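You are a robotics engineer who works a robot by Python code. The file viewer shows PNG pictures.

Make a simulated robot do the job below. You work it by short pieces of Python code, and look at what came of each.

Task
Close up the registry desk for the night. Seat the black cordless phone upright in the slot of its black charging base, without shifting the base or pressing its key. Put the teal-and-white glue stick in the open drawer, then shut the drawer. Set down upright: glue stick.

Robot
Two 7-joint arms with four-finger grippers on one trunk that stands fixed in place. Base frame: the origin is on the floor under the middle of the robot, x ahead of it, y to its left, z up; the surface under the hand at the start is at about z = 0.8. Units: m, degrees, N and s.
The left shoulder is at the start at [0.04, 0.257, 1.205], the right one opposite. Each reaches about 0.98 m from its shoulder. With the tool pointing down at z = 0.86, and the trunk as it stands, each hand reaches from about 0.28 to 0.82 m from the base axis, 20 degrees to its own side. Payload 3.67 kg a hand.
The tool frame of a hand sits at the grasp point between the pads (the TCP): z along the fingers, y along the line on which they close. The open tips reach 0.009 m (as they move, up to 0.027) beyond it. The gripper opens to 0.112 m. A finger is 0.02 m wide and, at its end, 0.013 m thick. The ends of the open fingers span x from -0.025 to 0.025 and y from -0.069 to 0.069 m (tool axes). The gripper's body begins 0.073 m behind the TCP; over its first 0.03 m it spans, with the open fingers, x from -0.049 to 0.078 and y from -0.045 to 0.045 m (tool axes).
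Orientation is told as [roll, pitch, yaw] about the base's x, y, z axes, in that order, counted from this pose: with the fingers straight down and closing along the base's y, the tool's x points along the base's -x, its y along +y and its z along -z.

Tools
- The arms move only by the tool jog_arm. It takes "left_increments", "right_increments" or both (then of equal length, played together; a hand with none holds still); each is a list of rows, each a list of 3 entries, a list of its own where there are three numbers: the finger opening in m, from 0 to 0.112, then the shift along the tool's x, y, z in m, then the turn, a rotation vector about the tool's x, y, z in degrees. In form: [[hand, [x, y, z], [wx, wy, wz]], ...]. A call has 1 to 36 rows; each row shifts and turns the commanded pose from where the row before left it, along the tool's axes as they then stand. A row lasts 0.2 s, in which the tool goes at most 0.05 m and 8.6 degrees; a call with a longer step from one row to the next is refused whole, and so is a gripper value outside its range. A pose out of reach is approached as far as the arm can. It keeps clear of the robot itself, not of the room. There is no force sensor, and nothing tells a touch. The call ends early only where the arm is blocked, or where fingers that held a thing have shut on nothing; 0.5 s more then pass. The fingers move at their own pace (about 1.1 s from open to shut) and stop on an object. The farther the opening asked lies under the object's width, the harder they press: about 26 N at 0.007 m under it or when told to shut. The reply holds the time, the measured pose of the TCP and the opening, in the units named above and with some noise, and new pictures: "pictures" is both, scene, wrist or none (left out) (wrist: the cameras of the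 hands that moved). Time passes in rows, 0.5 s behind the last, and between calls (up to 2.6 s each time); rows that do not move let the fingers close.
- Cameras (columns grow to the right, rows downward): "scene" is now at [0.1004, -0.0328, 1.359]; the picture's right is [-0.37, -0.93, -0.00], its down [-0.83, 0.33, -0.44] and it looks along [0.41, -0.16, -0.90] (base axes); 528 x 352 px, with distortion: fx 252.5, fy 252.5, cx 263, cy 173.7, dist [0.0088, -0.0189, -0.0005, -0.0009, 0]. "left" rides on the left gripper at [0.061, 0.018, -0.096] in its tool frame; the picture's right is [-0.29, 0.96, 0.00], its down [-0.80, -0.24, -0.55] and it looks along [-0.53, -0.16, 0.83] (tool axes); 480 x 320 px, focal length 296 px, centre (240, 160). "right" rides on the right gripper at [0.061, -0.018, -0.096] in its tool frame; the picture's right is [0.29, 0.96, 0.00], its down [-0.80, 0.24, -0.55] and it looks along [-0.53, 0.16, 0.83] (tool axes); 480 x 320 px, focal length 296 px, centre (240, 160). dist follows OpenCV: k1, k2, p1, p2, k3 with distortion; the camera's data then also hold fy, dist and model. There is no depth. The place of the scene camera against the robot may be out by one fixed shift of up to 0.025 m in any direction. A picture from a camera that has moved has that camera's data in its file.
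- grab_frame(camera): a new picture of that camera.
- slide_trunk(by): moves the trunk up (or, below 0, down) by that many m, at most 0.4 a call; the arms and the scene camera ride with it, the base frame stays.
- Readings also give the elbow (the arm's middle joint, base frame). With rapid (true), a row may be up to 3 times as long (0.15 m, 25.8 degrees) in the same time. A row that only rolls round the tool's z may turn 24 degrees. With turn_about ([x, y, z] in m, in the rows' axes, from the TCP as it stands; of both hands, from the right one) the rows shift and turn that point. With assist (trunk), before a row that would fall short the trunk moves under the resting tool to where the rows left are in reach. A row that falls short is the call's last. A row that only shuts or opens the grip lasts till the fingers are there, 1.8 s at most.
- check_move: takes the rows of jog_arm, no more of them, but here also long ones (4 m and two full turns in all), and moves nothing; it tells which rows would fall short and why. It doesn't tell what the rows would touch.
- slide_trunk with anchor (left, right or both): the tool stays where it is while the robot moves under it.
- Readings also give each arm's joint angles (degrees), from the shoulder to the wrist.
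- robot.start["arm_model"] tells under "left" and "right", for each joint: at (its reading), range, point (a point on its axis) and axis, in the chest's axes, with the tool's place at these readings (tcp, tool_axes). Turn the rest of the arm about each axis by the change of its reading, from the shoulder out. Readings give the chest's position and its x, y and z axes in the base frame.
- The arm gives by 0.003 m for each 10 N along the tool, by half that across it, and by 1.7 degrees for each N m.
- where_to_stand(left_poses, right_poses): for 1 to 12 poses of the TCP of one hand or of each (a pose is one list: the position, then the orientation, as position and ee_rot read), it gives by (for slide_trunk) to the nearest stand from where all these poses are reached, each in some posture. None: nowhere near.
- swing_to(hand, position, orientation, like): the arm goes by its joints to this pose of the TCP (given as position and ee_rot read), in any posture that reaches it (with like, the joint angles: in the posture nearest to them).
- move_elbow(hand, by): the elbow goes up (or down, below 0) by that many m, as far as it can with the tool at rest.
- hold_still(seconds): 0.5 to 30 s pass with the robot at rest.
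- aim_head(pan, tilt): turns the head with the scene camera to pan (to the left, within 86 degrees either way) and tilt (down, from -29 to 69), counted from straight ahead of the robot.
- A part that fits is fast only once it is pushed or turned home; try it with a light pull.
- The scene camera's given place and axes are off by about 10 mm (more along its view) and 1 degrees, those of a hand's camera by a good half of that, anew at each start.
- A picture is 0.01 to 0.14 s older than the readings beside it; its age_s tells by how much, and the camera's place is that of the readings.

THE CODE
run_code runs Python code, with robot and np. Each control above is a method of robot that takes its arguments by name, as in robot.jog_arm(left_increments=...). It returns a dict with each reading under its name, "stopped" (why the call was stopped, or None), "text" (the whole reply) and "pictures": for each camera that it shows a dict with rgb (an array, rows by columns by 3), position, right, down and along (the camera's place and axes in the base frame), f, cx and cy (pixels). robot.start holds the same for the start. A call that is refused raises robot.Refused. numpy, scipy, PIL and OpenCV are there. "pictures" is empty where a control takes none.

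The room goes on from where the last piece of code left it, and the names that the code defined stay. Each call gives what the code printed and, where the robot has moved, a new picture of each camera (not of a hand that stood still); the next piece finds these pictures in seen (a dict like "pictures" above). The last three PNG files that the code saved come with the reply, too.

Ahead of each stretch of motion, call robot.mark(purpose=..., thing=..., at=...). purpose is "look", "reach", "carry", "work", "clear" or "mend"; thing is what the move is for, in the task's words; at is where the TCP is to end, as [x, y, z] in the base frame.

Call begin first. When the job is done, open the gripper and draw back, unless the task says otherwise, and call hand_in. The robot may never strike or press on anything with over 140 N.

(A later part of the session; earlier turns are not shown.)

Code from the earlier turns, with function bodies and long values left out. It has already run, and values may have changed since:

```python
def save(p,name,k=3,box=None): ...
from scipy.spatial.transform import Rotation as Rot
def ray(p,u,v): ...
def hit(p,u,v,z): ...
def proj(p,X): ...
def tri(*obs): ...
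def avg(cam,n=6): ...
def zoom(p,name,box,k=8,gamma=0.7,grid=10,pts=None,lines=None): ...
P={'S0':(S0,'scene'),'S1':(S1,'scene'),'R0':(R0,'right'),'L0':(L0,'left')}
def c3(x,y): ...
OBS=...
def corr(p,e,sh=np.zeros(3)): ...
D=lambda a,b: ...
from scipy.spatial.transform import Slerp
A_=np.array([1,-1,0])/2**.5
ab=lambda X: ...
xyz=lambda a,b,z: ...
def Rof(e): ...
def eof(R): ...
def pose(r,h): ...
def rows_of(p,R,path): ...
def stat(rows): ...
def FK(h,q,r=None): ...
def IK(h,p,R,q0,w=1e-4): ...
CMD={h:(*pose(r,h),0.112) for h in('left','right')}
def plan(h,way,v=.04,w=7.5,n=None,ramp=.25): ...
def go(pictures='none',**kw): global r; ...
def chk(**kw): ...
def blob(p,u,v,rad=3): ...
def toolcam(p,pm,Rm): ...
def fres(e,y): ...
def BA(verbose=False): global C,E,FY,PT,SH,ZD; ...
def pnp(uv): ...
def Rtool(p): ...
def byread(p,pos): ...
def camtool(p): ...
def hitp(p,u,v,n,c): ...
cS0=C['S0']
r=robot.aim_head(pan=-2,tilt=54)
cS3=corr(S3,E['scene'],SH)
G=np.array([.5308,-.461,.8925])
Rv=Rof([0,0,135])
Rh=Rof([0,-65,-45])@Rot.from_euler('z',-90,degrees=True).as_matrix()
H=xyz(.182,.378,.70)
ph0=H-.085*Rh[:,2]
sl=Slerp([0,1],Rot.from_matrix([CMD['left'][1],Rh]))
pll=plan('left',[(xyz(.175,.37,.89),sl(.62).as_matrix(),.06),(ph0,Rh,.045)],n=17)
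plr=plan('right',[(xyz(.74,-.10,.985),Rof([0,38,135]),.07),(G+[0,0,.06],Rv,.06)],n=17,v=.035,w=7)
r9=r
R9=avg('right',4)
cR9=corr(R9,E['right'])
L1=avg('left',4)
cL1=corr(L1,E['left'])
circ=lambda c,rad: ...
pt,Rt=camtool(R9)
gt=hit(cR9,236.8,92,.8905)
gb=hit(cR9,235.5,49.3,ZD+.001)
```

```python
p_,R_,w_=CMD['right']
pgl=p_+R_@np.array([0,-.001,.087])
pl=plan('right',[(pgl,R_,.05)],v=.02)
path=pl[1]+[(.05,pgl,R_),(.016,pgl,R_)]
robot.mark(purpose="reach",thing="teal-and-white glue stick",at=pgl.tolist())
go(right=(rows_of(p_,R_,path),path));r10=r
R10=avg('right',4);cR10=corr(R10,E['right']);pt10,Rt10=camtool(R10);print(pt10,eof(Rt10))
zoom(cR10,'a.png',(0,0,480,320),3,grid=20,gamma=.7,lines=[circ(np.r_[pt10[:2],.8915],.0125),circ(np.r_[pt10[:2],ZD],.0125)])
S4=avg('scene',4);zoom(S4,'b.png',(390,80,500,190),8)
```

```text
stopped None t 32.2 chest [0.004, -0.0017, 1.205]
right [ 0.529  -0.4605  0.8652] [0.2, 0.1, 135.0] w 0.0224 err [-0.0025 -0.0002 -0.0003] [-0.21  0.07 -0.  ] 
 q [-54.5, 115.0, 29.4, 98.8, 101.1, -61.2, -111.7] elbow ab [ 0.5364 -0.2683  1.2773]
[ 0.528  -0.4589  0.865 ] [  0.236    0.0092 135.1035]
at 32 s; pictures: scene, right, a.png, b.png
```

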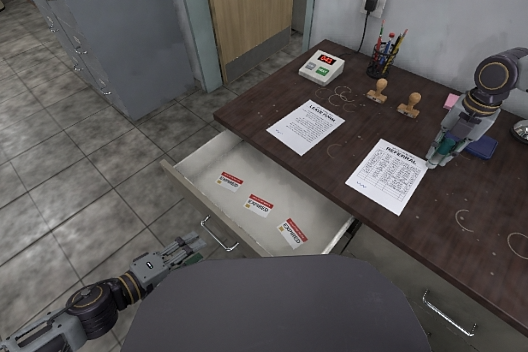

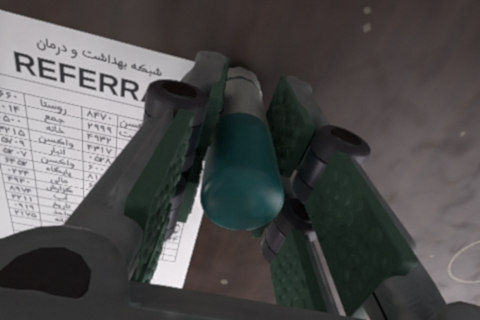

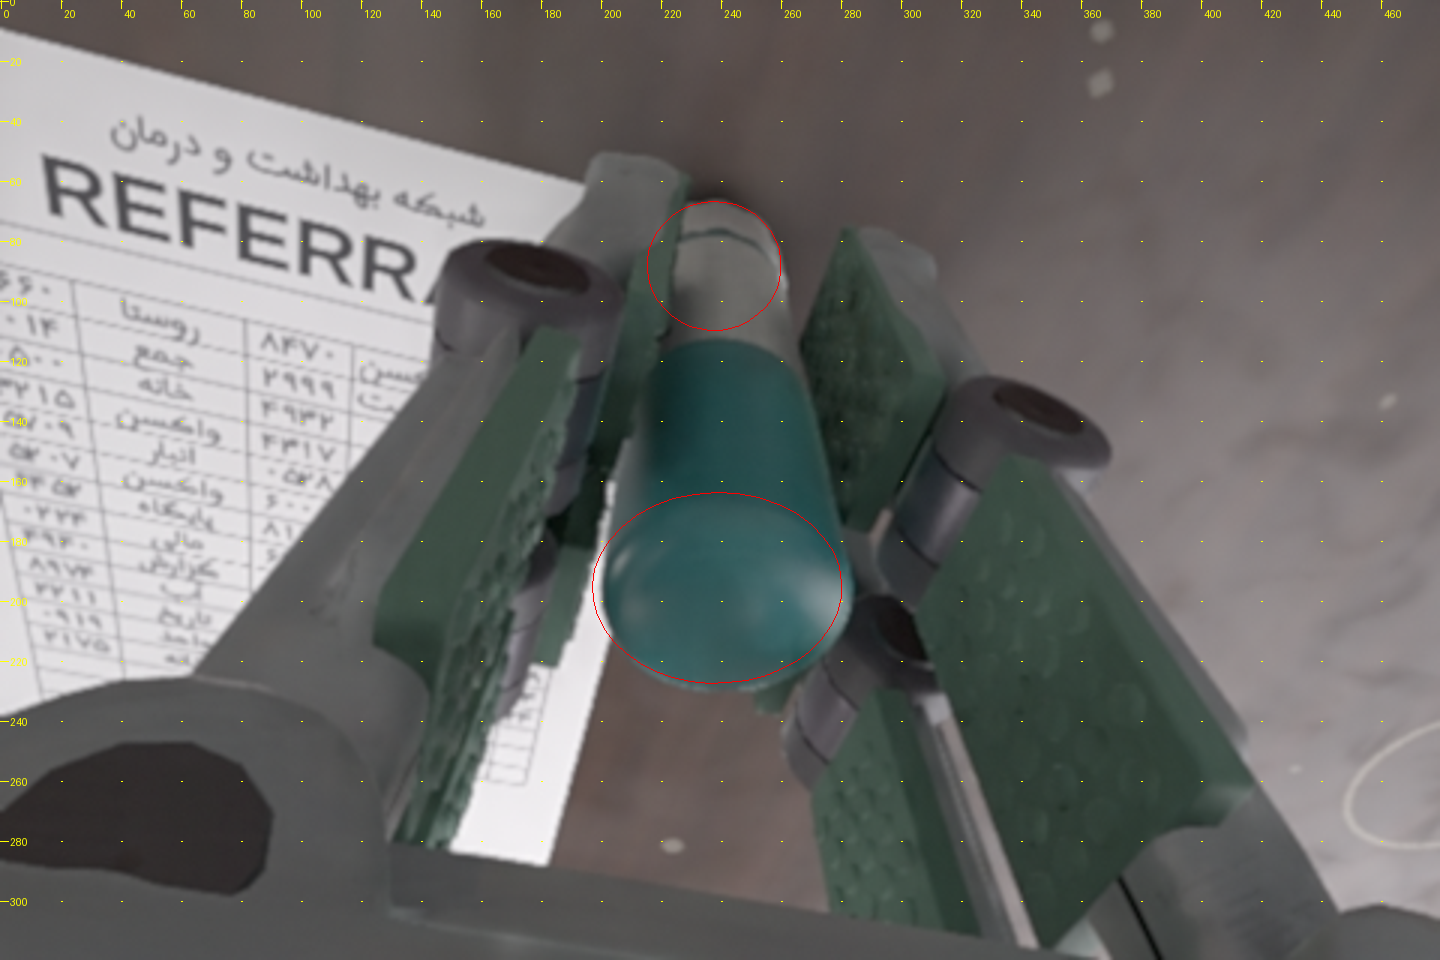

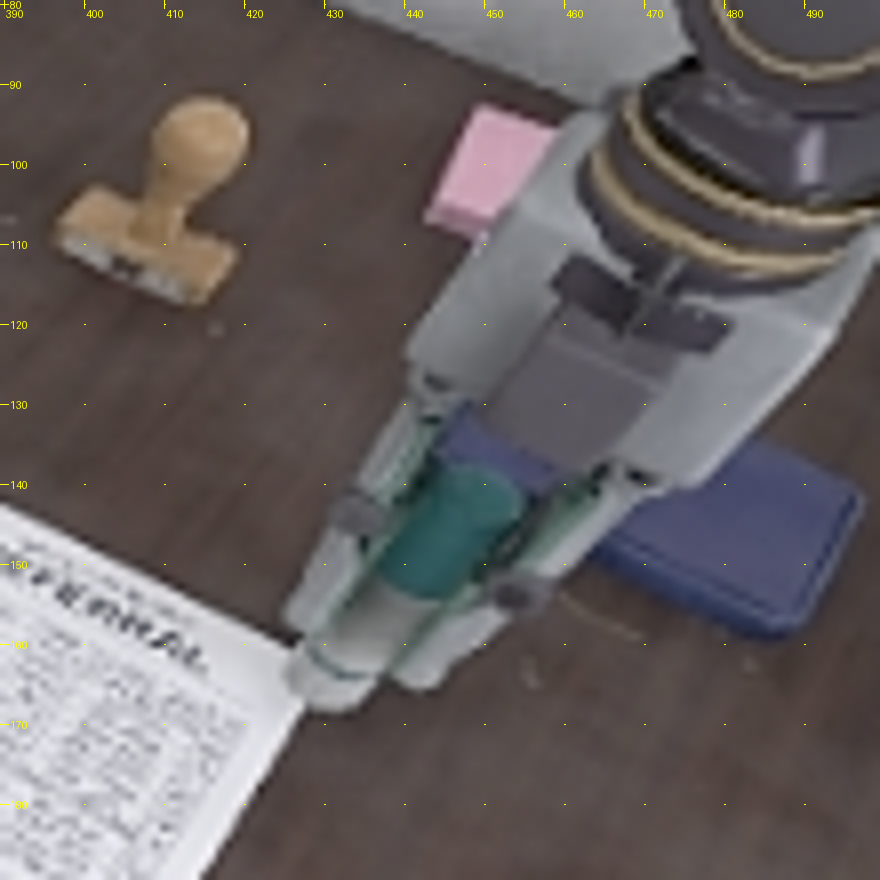

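```python
p_,R_,w_=CMD['right']
pl=plan('right',[(xyz(.69,.055,.91),R_,w_),(xyz(.46,.23,.925),R_,w_),(xyz(.32,.303,.885),R_,w_),(xyz(.30,.31,.755),R_,w_)],v=.04)
chk(right=pl);print([ab(x[1]).round(3).tolist() for x in pl[1]])
robot.mark(purpose="carry",thing="teal-and-white glue stick",at=xyz(.30,.31,.702).tolist())
go(right=pl);r11=r
R11=avg('right',4);cR11=corr(R11,E['right']);pt11,Rt11=camtool(R11);print(ab(pt11),eof(Rt11))
zoom(cR11,'a.png',(0,0,480,320),3,grid=20,gamma=.8,lines=[circ(pt11+[0,0,.0265],.0125),circ(pt11-[0,0,.066],.0125),circ(np.r_[pt11[:2],.636],.0125)])
S5=avg('scene',4);zoom(S5,'b.png',(200,150,360,270),8)
```

```text
22 rows; max 0.0461 0.0
right hand would fall short: row 14, 15, 16, 17, 18, 19, 20, 21 (row 14: joint 1, 2 at its end (1 is at the shoulder); short by 0.035 m and 0.0 degrees; another posture of the arm reaches the last pose; with assist the robot looks for a place from which the rows are in reach)
[[0.701, 0.05, 0.869], [0.699, 0.051, 0.882], [0.694, 0.053, 0.902], [0.687, 0.057, 0.911], [0.672, 0.067, 0.915], [0.648, 0.085, 0.918], [0.618, 0.109, 0.921], [0.584, 0.136, 0.922], [0.548, 0.165, 0.924], [0.512, 0.193, 0.925], [0.477, 0.218, 0.925], [0.444, 0.24, 0.924], [0.406, 0.262, 0.919], [0.366, 0.282, 0.91], [0.334, 0.297, 0.897], [0.318, 0.304, 0.882], [0.31, 0.307, 0.855], [0.304, 0.309, 0.824], [0.301, 0.31, 0.795], [0.3, 0.31, 0.773], [0.3, 0.31, 0.76], [0.3, 0.31, 0.755]]
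stopped None t 36.3 chest [0.0039, 0.0015, 1.2039]
time: 36.3
left_position: [0.3416, 0.1941, 0.7362]
left_ee_rot: [-65.3, 0.1, 44.9]
left_width: 0.0465
left_joint angles: [-43.6, 55.7, -13.5, 123.6, -41.9, 5.5, 157.6]
left_elbow: [-0.0792, 0.5438, 1.0336]
right_position: [0.4647, -0.0891, 0.9198]
right_ee_rot: [0.2, -0.1, 135.1]
right_width: 0.0224
right_joint angles: [-66.4, 146.7, 56.0, 115.2, 100.4, -64.0, -61.5]
right_elbow: [0.3287, -0.4257, 1.3133]
right hand out of reach, approached as far as the arm can: row 14 (row 14: joint 1, 2 at its end (1 is at the shoulder); short by 0.034 m and 0.0 degrees)
right joints allow a turn about the tool's z of: [230.0, -110.0]
trunk travel left (down, up): [-0.326, 0.187]
chest position: [0.0039, 0.0015, 1.2039]
chest axes: [[1.0, 0.0, -0.0029], [0.0, 1.0, -0.0009], [0.0029, 0.0009, 1.0]]
head pan, tilt: [-2.0, 54.0]
right [ 0.4647 -0.0891  0.9198] [0.2, -0.1, 135.1] w 0.0224 err [ 0.0334 -0.0962  0.1648] [-0.07  0.21  0.1 ] 
 q [-66.4, 146.7, 56.0, 115.2, 100.4, -64.0, -61.5] elbow ab [ 0.5334 -0.0686  1.3133]
[0.3914 0.2666 0.9173] [  0.2254   0.0087 135.1458]
at 36 s; pictures: scene, right, a.png, b.png
```

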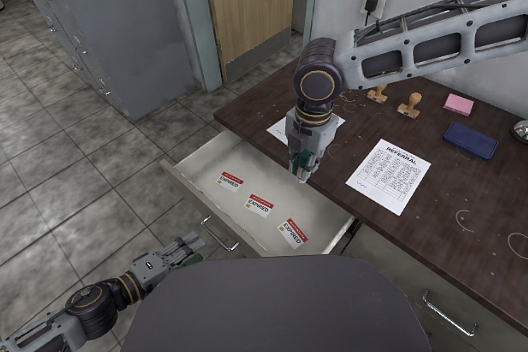

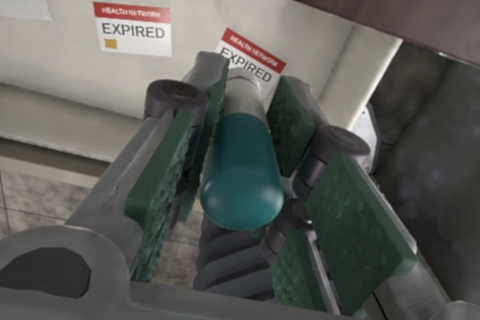

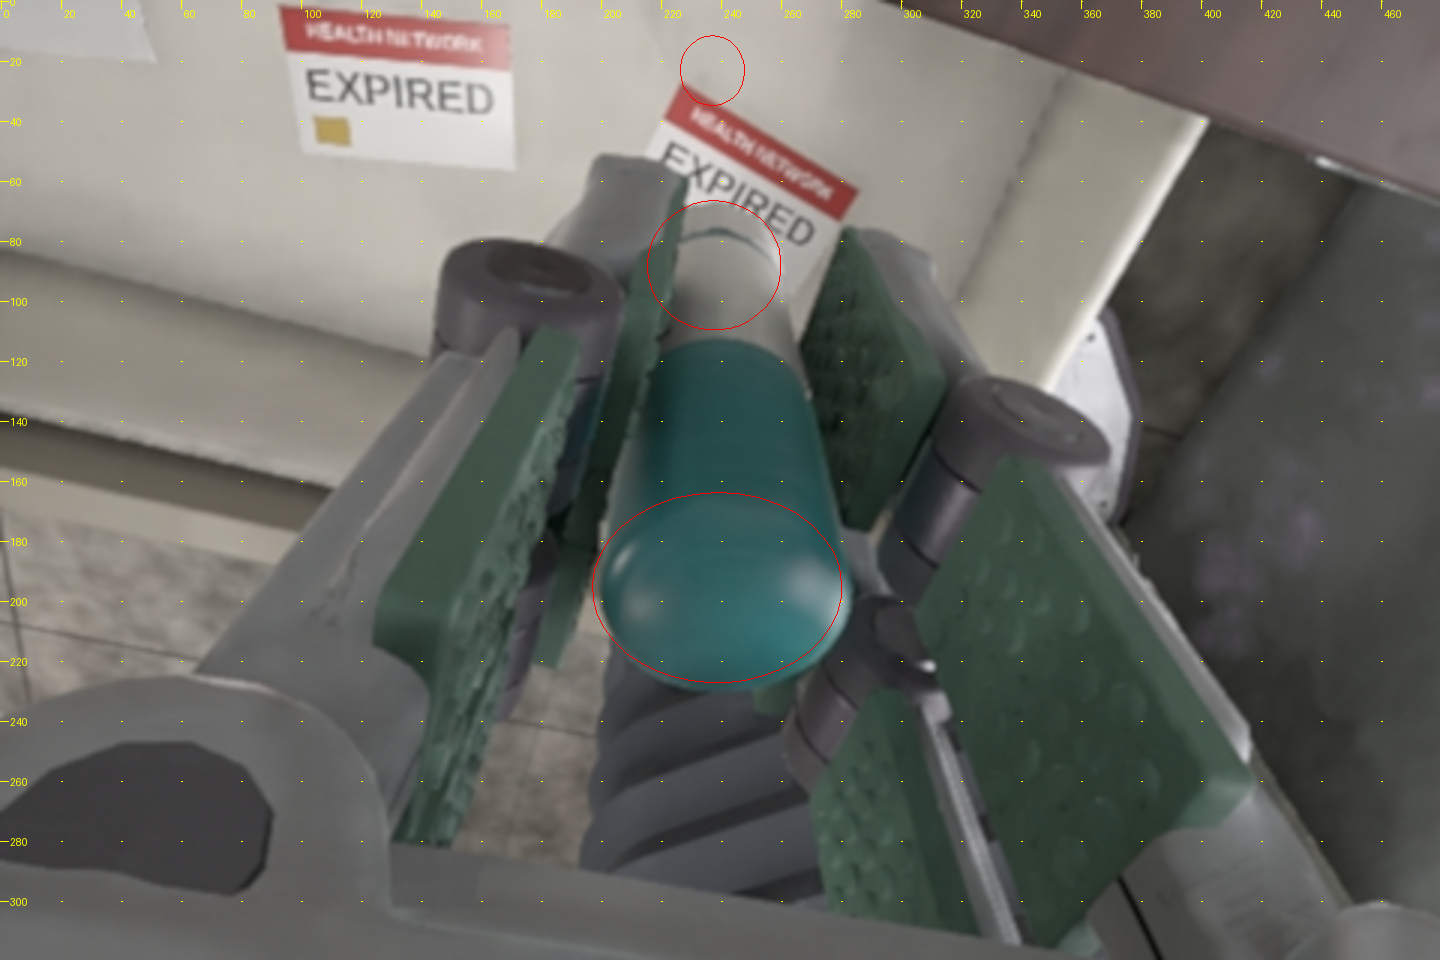

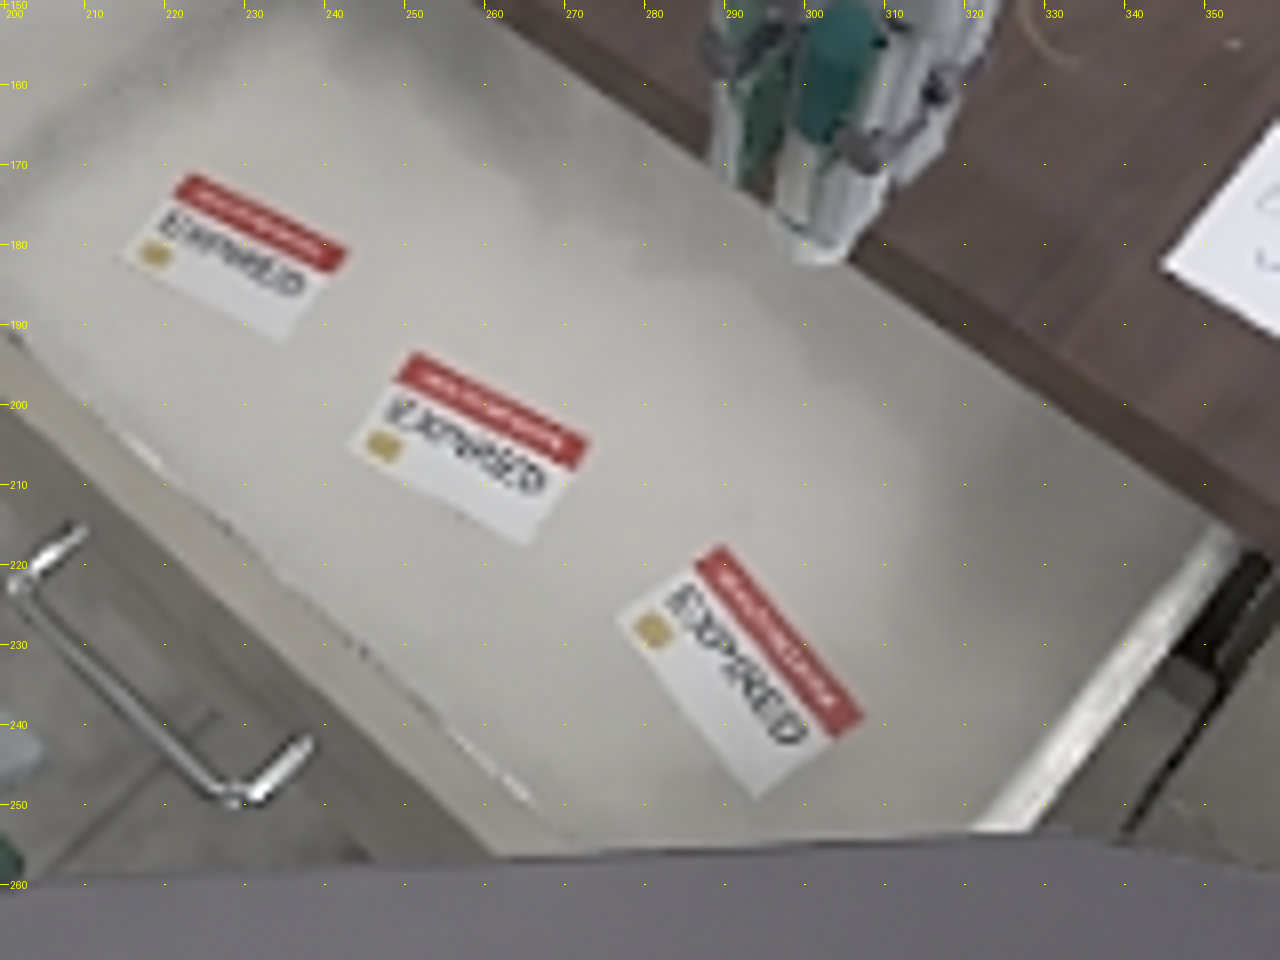

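```python
CMD['right']=(*pose(r,'right'),.016)
q0=np.array(r['right_joint angles'])
for dz in(.15,.217,.3):
    print('trunk down',dz)
    for a in(.285,.33,.36):
        print('  ',a,[(b,round(IK('right',xyz(a,b,.702+dz),Rv,q0)[1],3)) for b in(.18,.21,.24,.27,.305)])
for tgt in [xyz(.31,.305,.93),np.array([.36,-.30,.97]),np.array([.36,-.22,.97])]:
  for qs in([80,35,-90,110,80,-90,-60],[30,55,-40,125,60,-105,-70]):
    q1,e=IK('right',tgt,Rv,np.array(qs,float));print(tgt,q1.round(),round(e,4))
    for t in(.25,.5,.75):
        p,R,pts=FK('right',q0+(q1-q0)*t);print('     ',p.round(2),R[:,2].round(2),pts[3].round(2))
P['R11']=(R11,'right');P['S5']=(S5,'scene');cS5=corr(S5,E['scene'],SH)
for n,a,b in[('c2TL',(251,193.3),(278,5)),('c2TR',(273.3,204.5),(511,25)),('c3TL',(289.6,217.4),(683,83)),('c3TR',(307.6,239),(859,192))]:
    ob=[(cS5,*a),(cR11,*c3(*b))]+([(C['L0'],*OBS['L0'][n])] if n in OBS['L0'] else [])
    X,e=tri(*ob);print(n,ab(X),e,ab(hit(cR11,*c3(*b),.636)))
print('right wall foot',ab(hit(cR11,*c3(1030,150),.636)),'front wall foot',ab(hit(cR11,*c3(200,300),.636)))
```

```text
trunk down 0.15
   0.285 [(0.18, np.float64(0.021)), (0.21, np.float64(0.037)), (0.24, np.float64(0.053)), (0.27, np.float64(0.071)), (0.305, np.float64(0.092))]
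   0.33 [(0.18, np.float64(0.0)), (0.21, np.float64(0.016)), (0.24, np.float64(0.034)), (0.27, np.float64(0.052)), (0.305, np.float64(0.074))]
   0.36 [(0.18, np.float64(0.0)), (0.21, np.float64(0.004)), (0.24, np.float64(0.023)), (0.27, np.float64(0.041)), (0.305, np.float64(0.064))]
trunk down 0.217
   0.285 [(0.18, np.float64(0.0)), (0.21, np.float64(0.009)), (0.24, np.float64(0.026)), (0.27, np.float64(0.044)), (0.305, np.float64(0.066))]
   0.33 [(0.18, np.float64(0.0)), (0.21, np.float64(0.0)), (0.24, np.float64(0.006)), (0.27, np.float64(0.025)), (0.305, np.float64(0.048))]
   0.36 [(0.18, np.float64(0.0)), (0.21, np.float64(0.0)), (0.24, np.float64(0.0)), (0.27, np.float64(0.014)), (0.305, np.float64(0.038))]
trunk down 0.3
   0.285 [(0.18, np.float64(0.0)), (0.21, np.float64(0.0)), (0.24, np.float64(0.004)), (0.27, np.float64(0.022)), (0.305, np.float64(0.045))]
   0.33 [(0.18, np.float64(0.0)), (0.21, np.float64(0.0)), (0.24, np.float64(0.0)), (0.27, np.float64(0.003)), (0.305, np.float64(0.027))]
   0.36 [(0.18, np.float64(0.0)), (0.21, np.float64(0.0)), (0.24, np.float64(0.0)), (0.27, np.float64(0.0)), (0.305, np.float64(0.016))]
[ 0.4349 -0.0035  0.93  ] [ 81.  29. -88. 113.  81. -91. -51.] 0.0
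      [ 0.51 -0.42  0.99] [ 0.09 -0.17 -0.98] [ 0.15 -0.56  1.34]
      [ 0.46 -0.44  0.91] [ 0.04  0.14 -0.99] [ 0.07 -0.61  1.19]
      [ 0.48 -0.2   0.89] [-0.09  0.35 -0.93] [ 0.2  -0.54  1.07]
[ 0.4349 -0.0035  0.93  ] [  50.   20.  -59.  113.   58. -115.  -60.] 0.0002
      [ 0.5  -0.43  0.98] [ 0.06 -0.24 -0.97] [ 0.16 -0.57  1.32]
      [ 0.42 -0.48  0.89] [-0.08 -0.05 -0.99] [ 0.07 -0.61  1.16]
      [ 0.44 -0.27  0.83] [-0.17  0.15 -0.97] [ 0.15 -0.52  1.  ]
[ 0.36 -0.3   0.97] [ 84.  86. -86. 140.  88. -89. -81.] 0.0002
      [ 0.49 -0.37  1.01] [ 0.1  -0.32 -0.94] [ 0.18 -0.51  1.4 ]
      [ 0.4  -0.47  1.02] [ 0.03 -0.25 -0.97] [ 0.05 -0.58  1.35]
      [ 0.37 -0.41  0.97] [ 0.01 -0.03 -1.  ] [ 0.03 -0.61  1.25]
[ 0.36 -0.3   0.97] [ 28.  81. -29. 140.  84. -96. -81.] 0.0003
      [ 0.48 -0.3   0.98] [ 0.07 -0.23 -0.97] [ 0.22 -0.51  1.36]
      [ 0.43 -0.4   1.  ] [ 0.03 -0.25 -0.97] [ 0.12 -0.58  1.33]
      [ 0.38 -0.39  0.98] [-0.01 -0.12 -0.99] [ 0.07 -0.61  1.25]
[ 0.36 -0.22  0.97] [ 83.  71. -85. 140.  87. -91. -67.] 0.0001
      [ 0.48 -0.37  1.  ] [ 0.08 -0.27 -0.96] [ 0.18 -0.53  1.39]
      [ 0.41 -0.45  0.99] [ 0.03 -0.14 -0.99] [ 0.06 -0.59  1.31]
      [ 0.38 -0.34  0.96] [-0.    0.08 -1.  ] [ 0.07 -0.61  1.2 ]
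[ 0.36 -0.22  0.97] [  33.   58.  -34.  140.   74. -112.  -70.] 0.0001
      [ 0.48 -0.33  0.98] [ 0.05 -0.25 -0.97] [ 0.2  -0.54  1.35]
      [ 0.41 -0.42  0.98] [-0.04 -0.22 -0.97] [ 0.09 -0.6   1.27]
      [ 0.37 -0.36  0.95] [-0.07 -0.07 -1.  ] [ 0.08 -0.6   1.14]
c2TL [0.3684 0.4241 0.6449] [0.0014, 0.0006, 0.002] [0.3662 0.4281 0.636 ]
c2TR [0.3869 0.3426 0.6439] [0.0015, 0.0008, 0.0022] [0.3847 0.3441 0.636 ]
c3TL [0.3854 0.2765 0.6434] [0.0002, 0.0002] [0.3841 0.2765 0.636 ]
c3TR [0.3668 0.1949 0.6417] [0.0013, 0.0013] [0.3648 0.1947 0.636 ]
right wall foot [0.4008 0.1342 0.636 ] front wall foot [0.2358 0.4578 0.636 ]
at 36 s; pictures: none, as the robot has not moved
```

```python
p0=FK('right',q0)[0]
def dev(q0,q1):
    X=np.array([FK('right',q0+(q1-q0)*t)[0] for t in np.linspace(0,1,21)]);d=X[-1]-X[0]
    tt=((X-X[0])@d/(d@d)).clip(0,1);return np.linalg.norm(X-X[0]-tt[:,None]*d,axis=1).max().round(3),X[:,2].min().round(3),np.linalg.norm(np.diff(X,axis=0),axis=1).sum().round(3)
for tgt in [[.36,-.26,.95],[.36,-.22,.95],[.34,-.24,.93],[.38,-.28,.94],[.34,-.18,.93]]:
    for j1 in(25,45,70):
        q1,e=IK('right',np.array(tgt),Rv,np.array([j1,70,-j1,138,82,-98,-78.]));print(tgt,q1.round(),round(e,4),dev(q0,q1))
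```

```text
[0.36, -0.26, 0.95] [  26.   68.  -30.  140.   76. -103.  -76.] 0.0001 (np.float64(0.166), np.float64(0.919), np.float64(0.547))
[0.36, -0.26, 0.95] [ 42.  75. -47. 140.  80. -96. -75.] 0.0 (np.float64(0.178), np.float64(0.919), np.float64(0.571))
[0.36, -0.26, 0.95] [ 66.  78. -72. 140.  83. -90. -74.] 0.0 (np.float64(0.203), np.float64(0.919), np.float64(0.625))
[0.36, -0.22, 0.95] [  32.   59.  -36.  140.   72. -109.  -71.] 0.0001 (np.float64(0.211), np.float64(0.919), np.float64(0.608))
[0.36, -0.22, 0.95] [  44.   66.  -49.  140.   77. -101.  -69.] 0.0001 (np.float64(0.217), np.float64(0.919), np.float64(0.615))
[0.36, -0.22, 0.95] [ 66.  70. -72. 140.  82. -93. -67.] 0.0 (np.float64(0.233), np.float64(0.919), np.float64(0.647))
[0.34, -0.24, 0.93] [  24.   67.  -33.  143.   72. -103.  -73.] 0.0001 (np.float64(0.187), np.float64(0.919), np.float64(0.567))
[0.34, -0.24, 0.93] [ 40.  73. -49. 143.  76. -96. -71.] 0.0 (np.float64(0.199), np.float64(0.919), np.float64(0.588))
[0.34, -0.24, 0.93] [ 64.  76. -74. 143.  79. -89. -69.] 0.0001 (np.float64(0.222), np.float64(0.919), np.float64(0.638))
[0.38, -0.28, 0.94] [  25.   70.  -30.  136.   75. -101.  -81.] 0.0 (np.float64(0.156), np.float64(0.919), np.float64(0.548))
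[0.38, -0.28, 0.94] [ 41.  76. -47. 136.  79. -94. -79.] 0.0 (np.float64(0.17), np.float64(0.919), np.float64(0.575))
[0.38, -0.28, 0.94] [ 66.  79. -72. 136.  82. -89. -78.] 0.0 (np.float64(0.195), np.float64(0.919), np.float64(0.634))
[0.34, -0.18, 0.93] [  32.   53.  -43.  141.   66. -111.  -65.] 0.0002 (np.float64(0.257), np.float64(0.902), np.float64(0.664))
[0.34, -0.18, 0.93] [  44.   59.  -54.  141.   71. -103.  -62.] 0.0001 (np.float64(0.26), np.float64(0.909), np.float64(0.663))
[0.34, -0.18, 0.93] [ 64.  64. -74. 141.  77. -94. -60.] 0.0001 (np.float64(0.271), np.float64(0.916), np.float64(0.681))
at 36 s; pictures: none, as the robot has not moved
```

```python
tgt=np.array([.37,-.26,.94]);q1,e=IK('right',tgt,Rv,np.array([42,73,-47,138,79,-96,-75.]));print(q1,dev(q0,q1))
robot.mark(purpose="mend",thing="teal-and-white glue stick",at=tgt.tolist())
try:
    r=robot.swing_to(hand='right',position=tgt.tolist(),orientation=[0,0,135],like=q1.tolist());print(r['text'])
    CMD['right']=(tgt,Rv,.016)
    pl=plan('right',[(xyz(.325,.27,.90),Rv,.016),(xyz(.301,.308,.83),Rv,.016),(xyz(.30,.31,.745),Rv,.016)],v=.035)
    chk(right=pl);print([ab(x[1]).round(3).tolist() for x in pl[1]])
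except robot.Refused as ex: print('refused',ex)
```

```text
[ 41.5735  73.155  -47.6366 138.1077  78.0462 -96.1239 -75.6387] (np.float64(0.184), np.float64(0.919), np.float64(0.585))
time: 45.0
left_position: [0.3418, 0.1935, 0.737]
left_ee_rot: [-65.3, 0.1, 44.9]
left_width: 0.0465
left_joint angles: [-43.4, 55.8, -13.6, 123.6, -41.9, 5.4, 157.7]
left_elbow: [-0.0769, 0.5449, 1.0363]
right_position: [0.3709, -0.2612, 0.9398]
right_ee_rot: [0.3, -0.1, 134.7]
right_width: 0.0224
right_joint angles: [40.9, 73.3, -46.9, 138.2, 78.1, -96.4, -75.5]
right_elbow: [0.139, -0.5839, 1.1263]
trunk travel left (down, up): [-0.326, 0.187]
chest position: [0.0022, 0.0006, 1.2047]
chest axes: [[1.0, 0.0, -0.0022], [0.0, 1.0, 0.0], [0.0022, 0.0, 1.0]]
head pan, tilt: [-2.0, 54.0]
16 rows; max 0.0371 0.0
every row is in reach
[[0.443, 0.082, 0.94], [0.434, 0.096, 0.94], [0.421, 0.118, 0.939], [0.403, 0.146, 0.936], [0.384, 0.176, 0.932], [0.366, 0.204, 0.926], [0.351, 0.229, 0.918], [0.337, 0.251, 0.909], [0.324, 0.271, 0.899], [0.312, 0.291, 0.877], [0.302, 0.306, 0.844], [0.301, 0.309, 0.813], [0.3, 0.31, 0.784], [0.3, 0.31, 0.763], [0.3, 0.31, 0.749], [0.3, 0.31, 0.745]]
at 45 s; pictures: scene, right
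```

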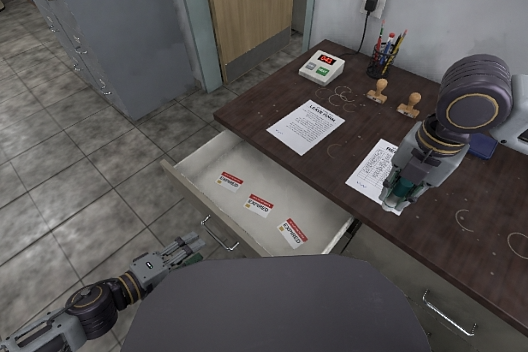

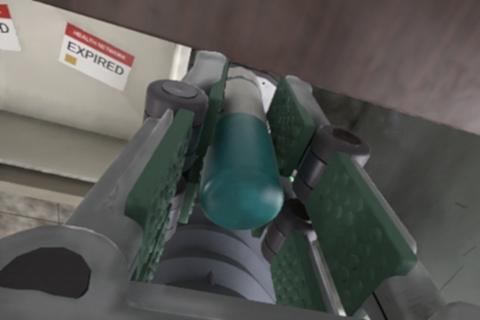

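```python
R12=avg('right',3)
robot.mark(purpose="carry",thing="teal-and-white glue stick",at=xyz(.30,.31,.705).tolist())
go(right=pl);r13=r
R13=avg('right',4);cR13=corr(R13,E['right']);pt13,Rt13=camtool(R13);print(ab(pt13),eof(Rt13))
zoom(cR13,'a.png',(0,0,480,320),3,grid=20,gamma=.8,lines=[circ(pt13+[0,0,.0265],.0125),circ(pt13-[0,0,.066],.0125),circ(np.r_[pt13[:2],.64],.0125)])
S6=avg('scene',4);zoom(S6,'b.png',(200,150,360,270),8)
zoom(R12,'c.png',(0,0,200,130),7,gamma=1)
```

```text
stopped None t 48.5 chest [0.0035, 0.0015, 1.2039]
right [0.4312 0.0088 0.7444] [0.0, 0.2, 135.2] w 0.0224 err [-0.0001  0.0017 -0.0006] [-0.14 -0.14  0.2 ] 
 q [50.5, 24.1, -81.4, 101.6, 53.1, -88.8, -60.1] elbow ab [ 0.4749 -0.0485  0.9977]
[0.2992 0.312  0.745 ] [  0.0555   0.2523 135.1786]
at 49 s; pictures: scene, right, a.png, b.png, c.png
```

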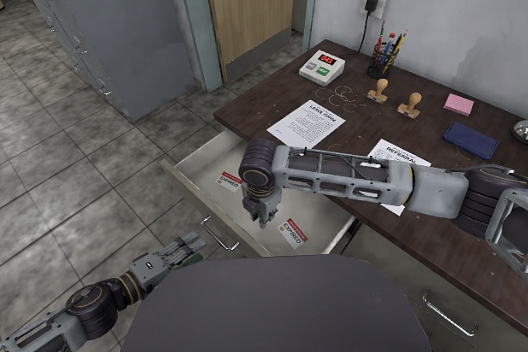

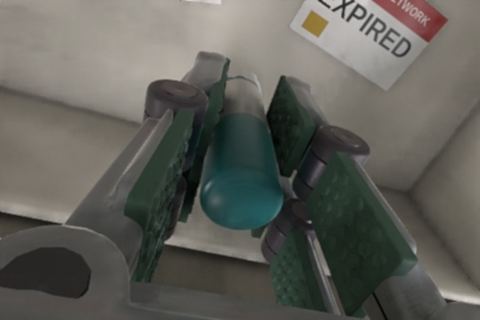

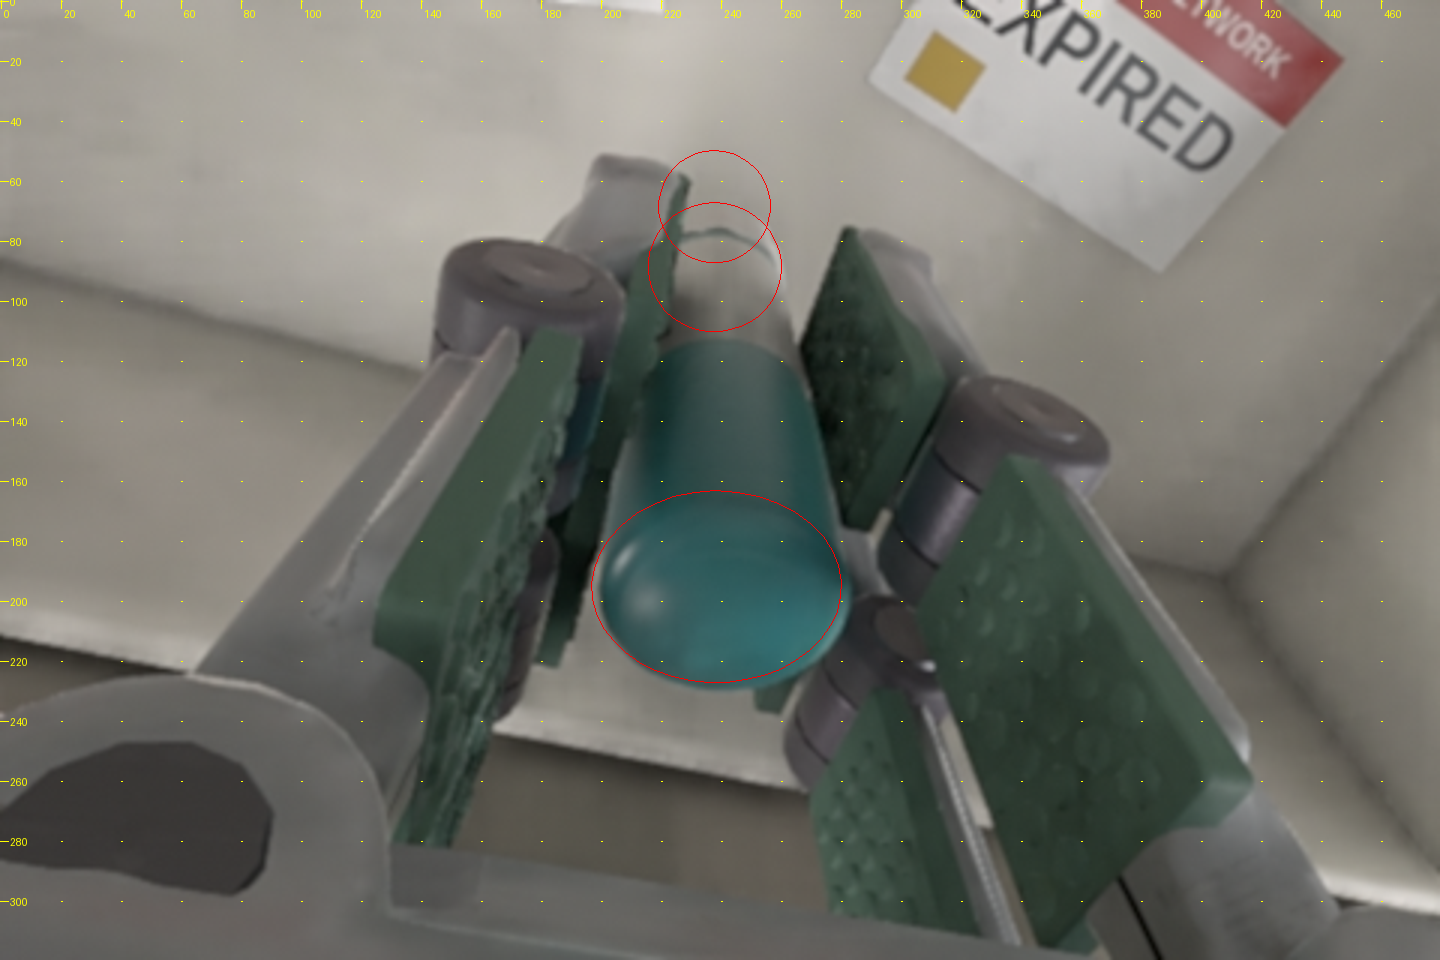

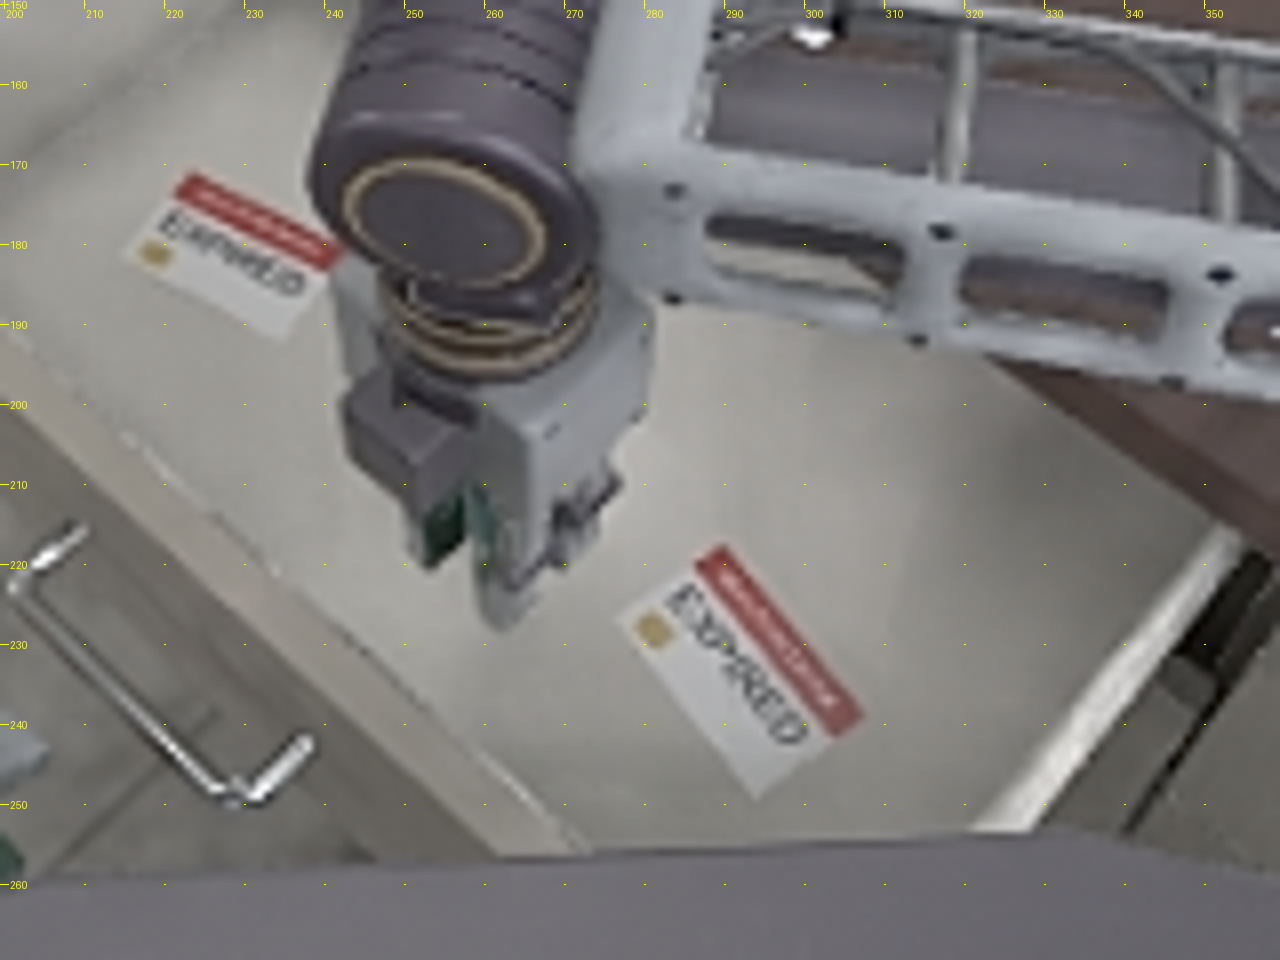

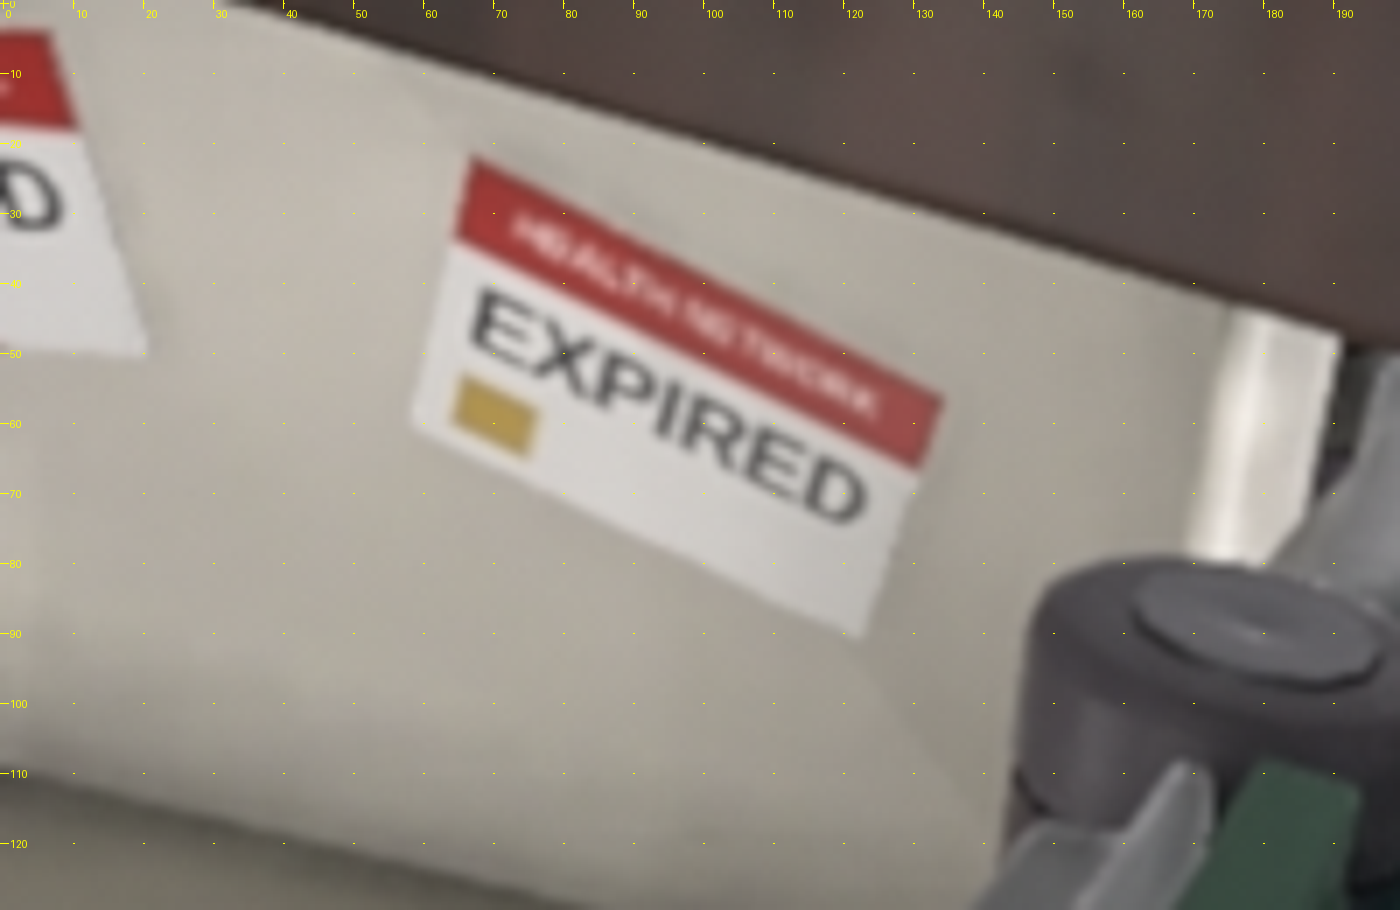

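```python
cR12=corr(R12,E['right']);cS6=corr(S6,E['scene'],SH)
T={}
T['TR']=tri((cR13,*c3(1345,59)),(cR12,134.5,56.4),(cR11,*c3(859,192)))
T['R2']=tri((cR13,*c3(1286,128)),(cR12,130.8,67),(cR11,*c3(840,223)))
T['BR']=tri((cR13,*c3(1161,273)),(cR12,122.5,90.8))
T['BL']=tri((cR13,*c3(867,79)),(cR12,57.8,60.3))
T['chip']=tri((cR13,*c3(945,72)),(cR12,70.2,59))
T['c2BR']=tri((cR13,*c3(664,14)),(cR12,20.8,50.8),(cR11,*c3(516,170)))
for k,(X,e) in T.items(): print(k,ab(X),e)
print(ab(tri((cR13,*c3(1345,59)),(cS6,307.6,239))[0]))
for z in(.634,.638,.642): print(z,np.linalg.norm(hit(cR13,*c3(1161,273),z)-hit(cR13,*c3(867,79),z)),np.linalg.norm(hit(cR13,*c3(1161,273),z)-hit(cR13,*c3(1345,59),z)))
print('panel top',ab(hitp(cL1,*c3(300,185),A_,.211)),ab(hitp(cL1,*c3(650,805),A_,.211)),ab(hitp(cR11,*c3(150,500),A_,.228)))
```

```text
TR [0.366  0.1945 0.6365] [0.0005, 0.0006, 0.0011]
R2 [0.351  0.1976 0.6365] [0.0002, 0.0003, 0.0005]
BR [0.3145 0.2055 0.6364] [0.0001, 0.0001]
BL [0.3337 0.2889 0.6374] [0.0001, 0.0001]
chip [0.3397 0.2737 0.637 ] [0.0, 0.0]
c2BR [0.3332 0.3329 0.6385] [0.0, 0.0001, 0.0001]
[0.3674 0.1947 0.6383]
0.634 0.08652531101284996 0.053933875880905244
0.638 0.0848437741207593 0.052885722445042874
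0.642 0.08316223722866864 0.05183756900918048
panel top [0.211  0.3483 0.7635] [0.211  0.5448 0.7631] [0.228  0.4161 0.7636]
at 49 s; pictures: none, as the robot has not moved
```

```python
def ok(**kw):
    t=robot.check_move(**{h+'_increments':v[0] for h,v in kw.items()})['text']
    assert t.startswith('every row'),t
p_,R_,w_=CMD['right']
path=[(w_,p_-[0,0,d],R_) for d in(.006,.017,.028,.036,.0405,.043)]
pl=(rows_of(p_,R_,path),path);ok(right=pl)
robot.mark(purpose="carry",thing="teal-and-white glue stick",at=path[-1][1].tolist())
go(right=pl);r14=r
R14=avg('right',4);cR14=corr(R14,E['right']);pt14,Rt14=camtool(R14);print(ab(pt14),eof(Rt14))
zoom(cR14,'a.png',(0,0,480,320),3,grid=20,gamma=1,pts=[v[0] for v in T.values()])
zoom(cR14,'b.png',(190,40,290,130),10,gamma=1)
zoom(cR13,'c.png',(190,40,290,130),10,gamma=1)
```

```text
stopped None t 50.0 chest [0.0035, 0.0015, 1.2039]
right [0.4306 0.0078 0.7012] [0.1, 0.2, 135.2] w 0.0224 err [-0.0007  0.0007 -0.0008] [-0.21 -0.07  0.2 ] 
 q [48.1, 23.3, -83.4, 97.4, 50.4, -84.6, -61.4] elbow ab [ 0.4655 -0.0525  0.9825]
[0.2998 0.3091 0.7003] [  0.1577   0.2523 135.2502]
at 50 s; pictures: scene, right, a.png, b.png, c.png
```

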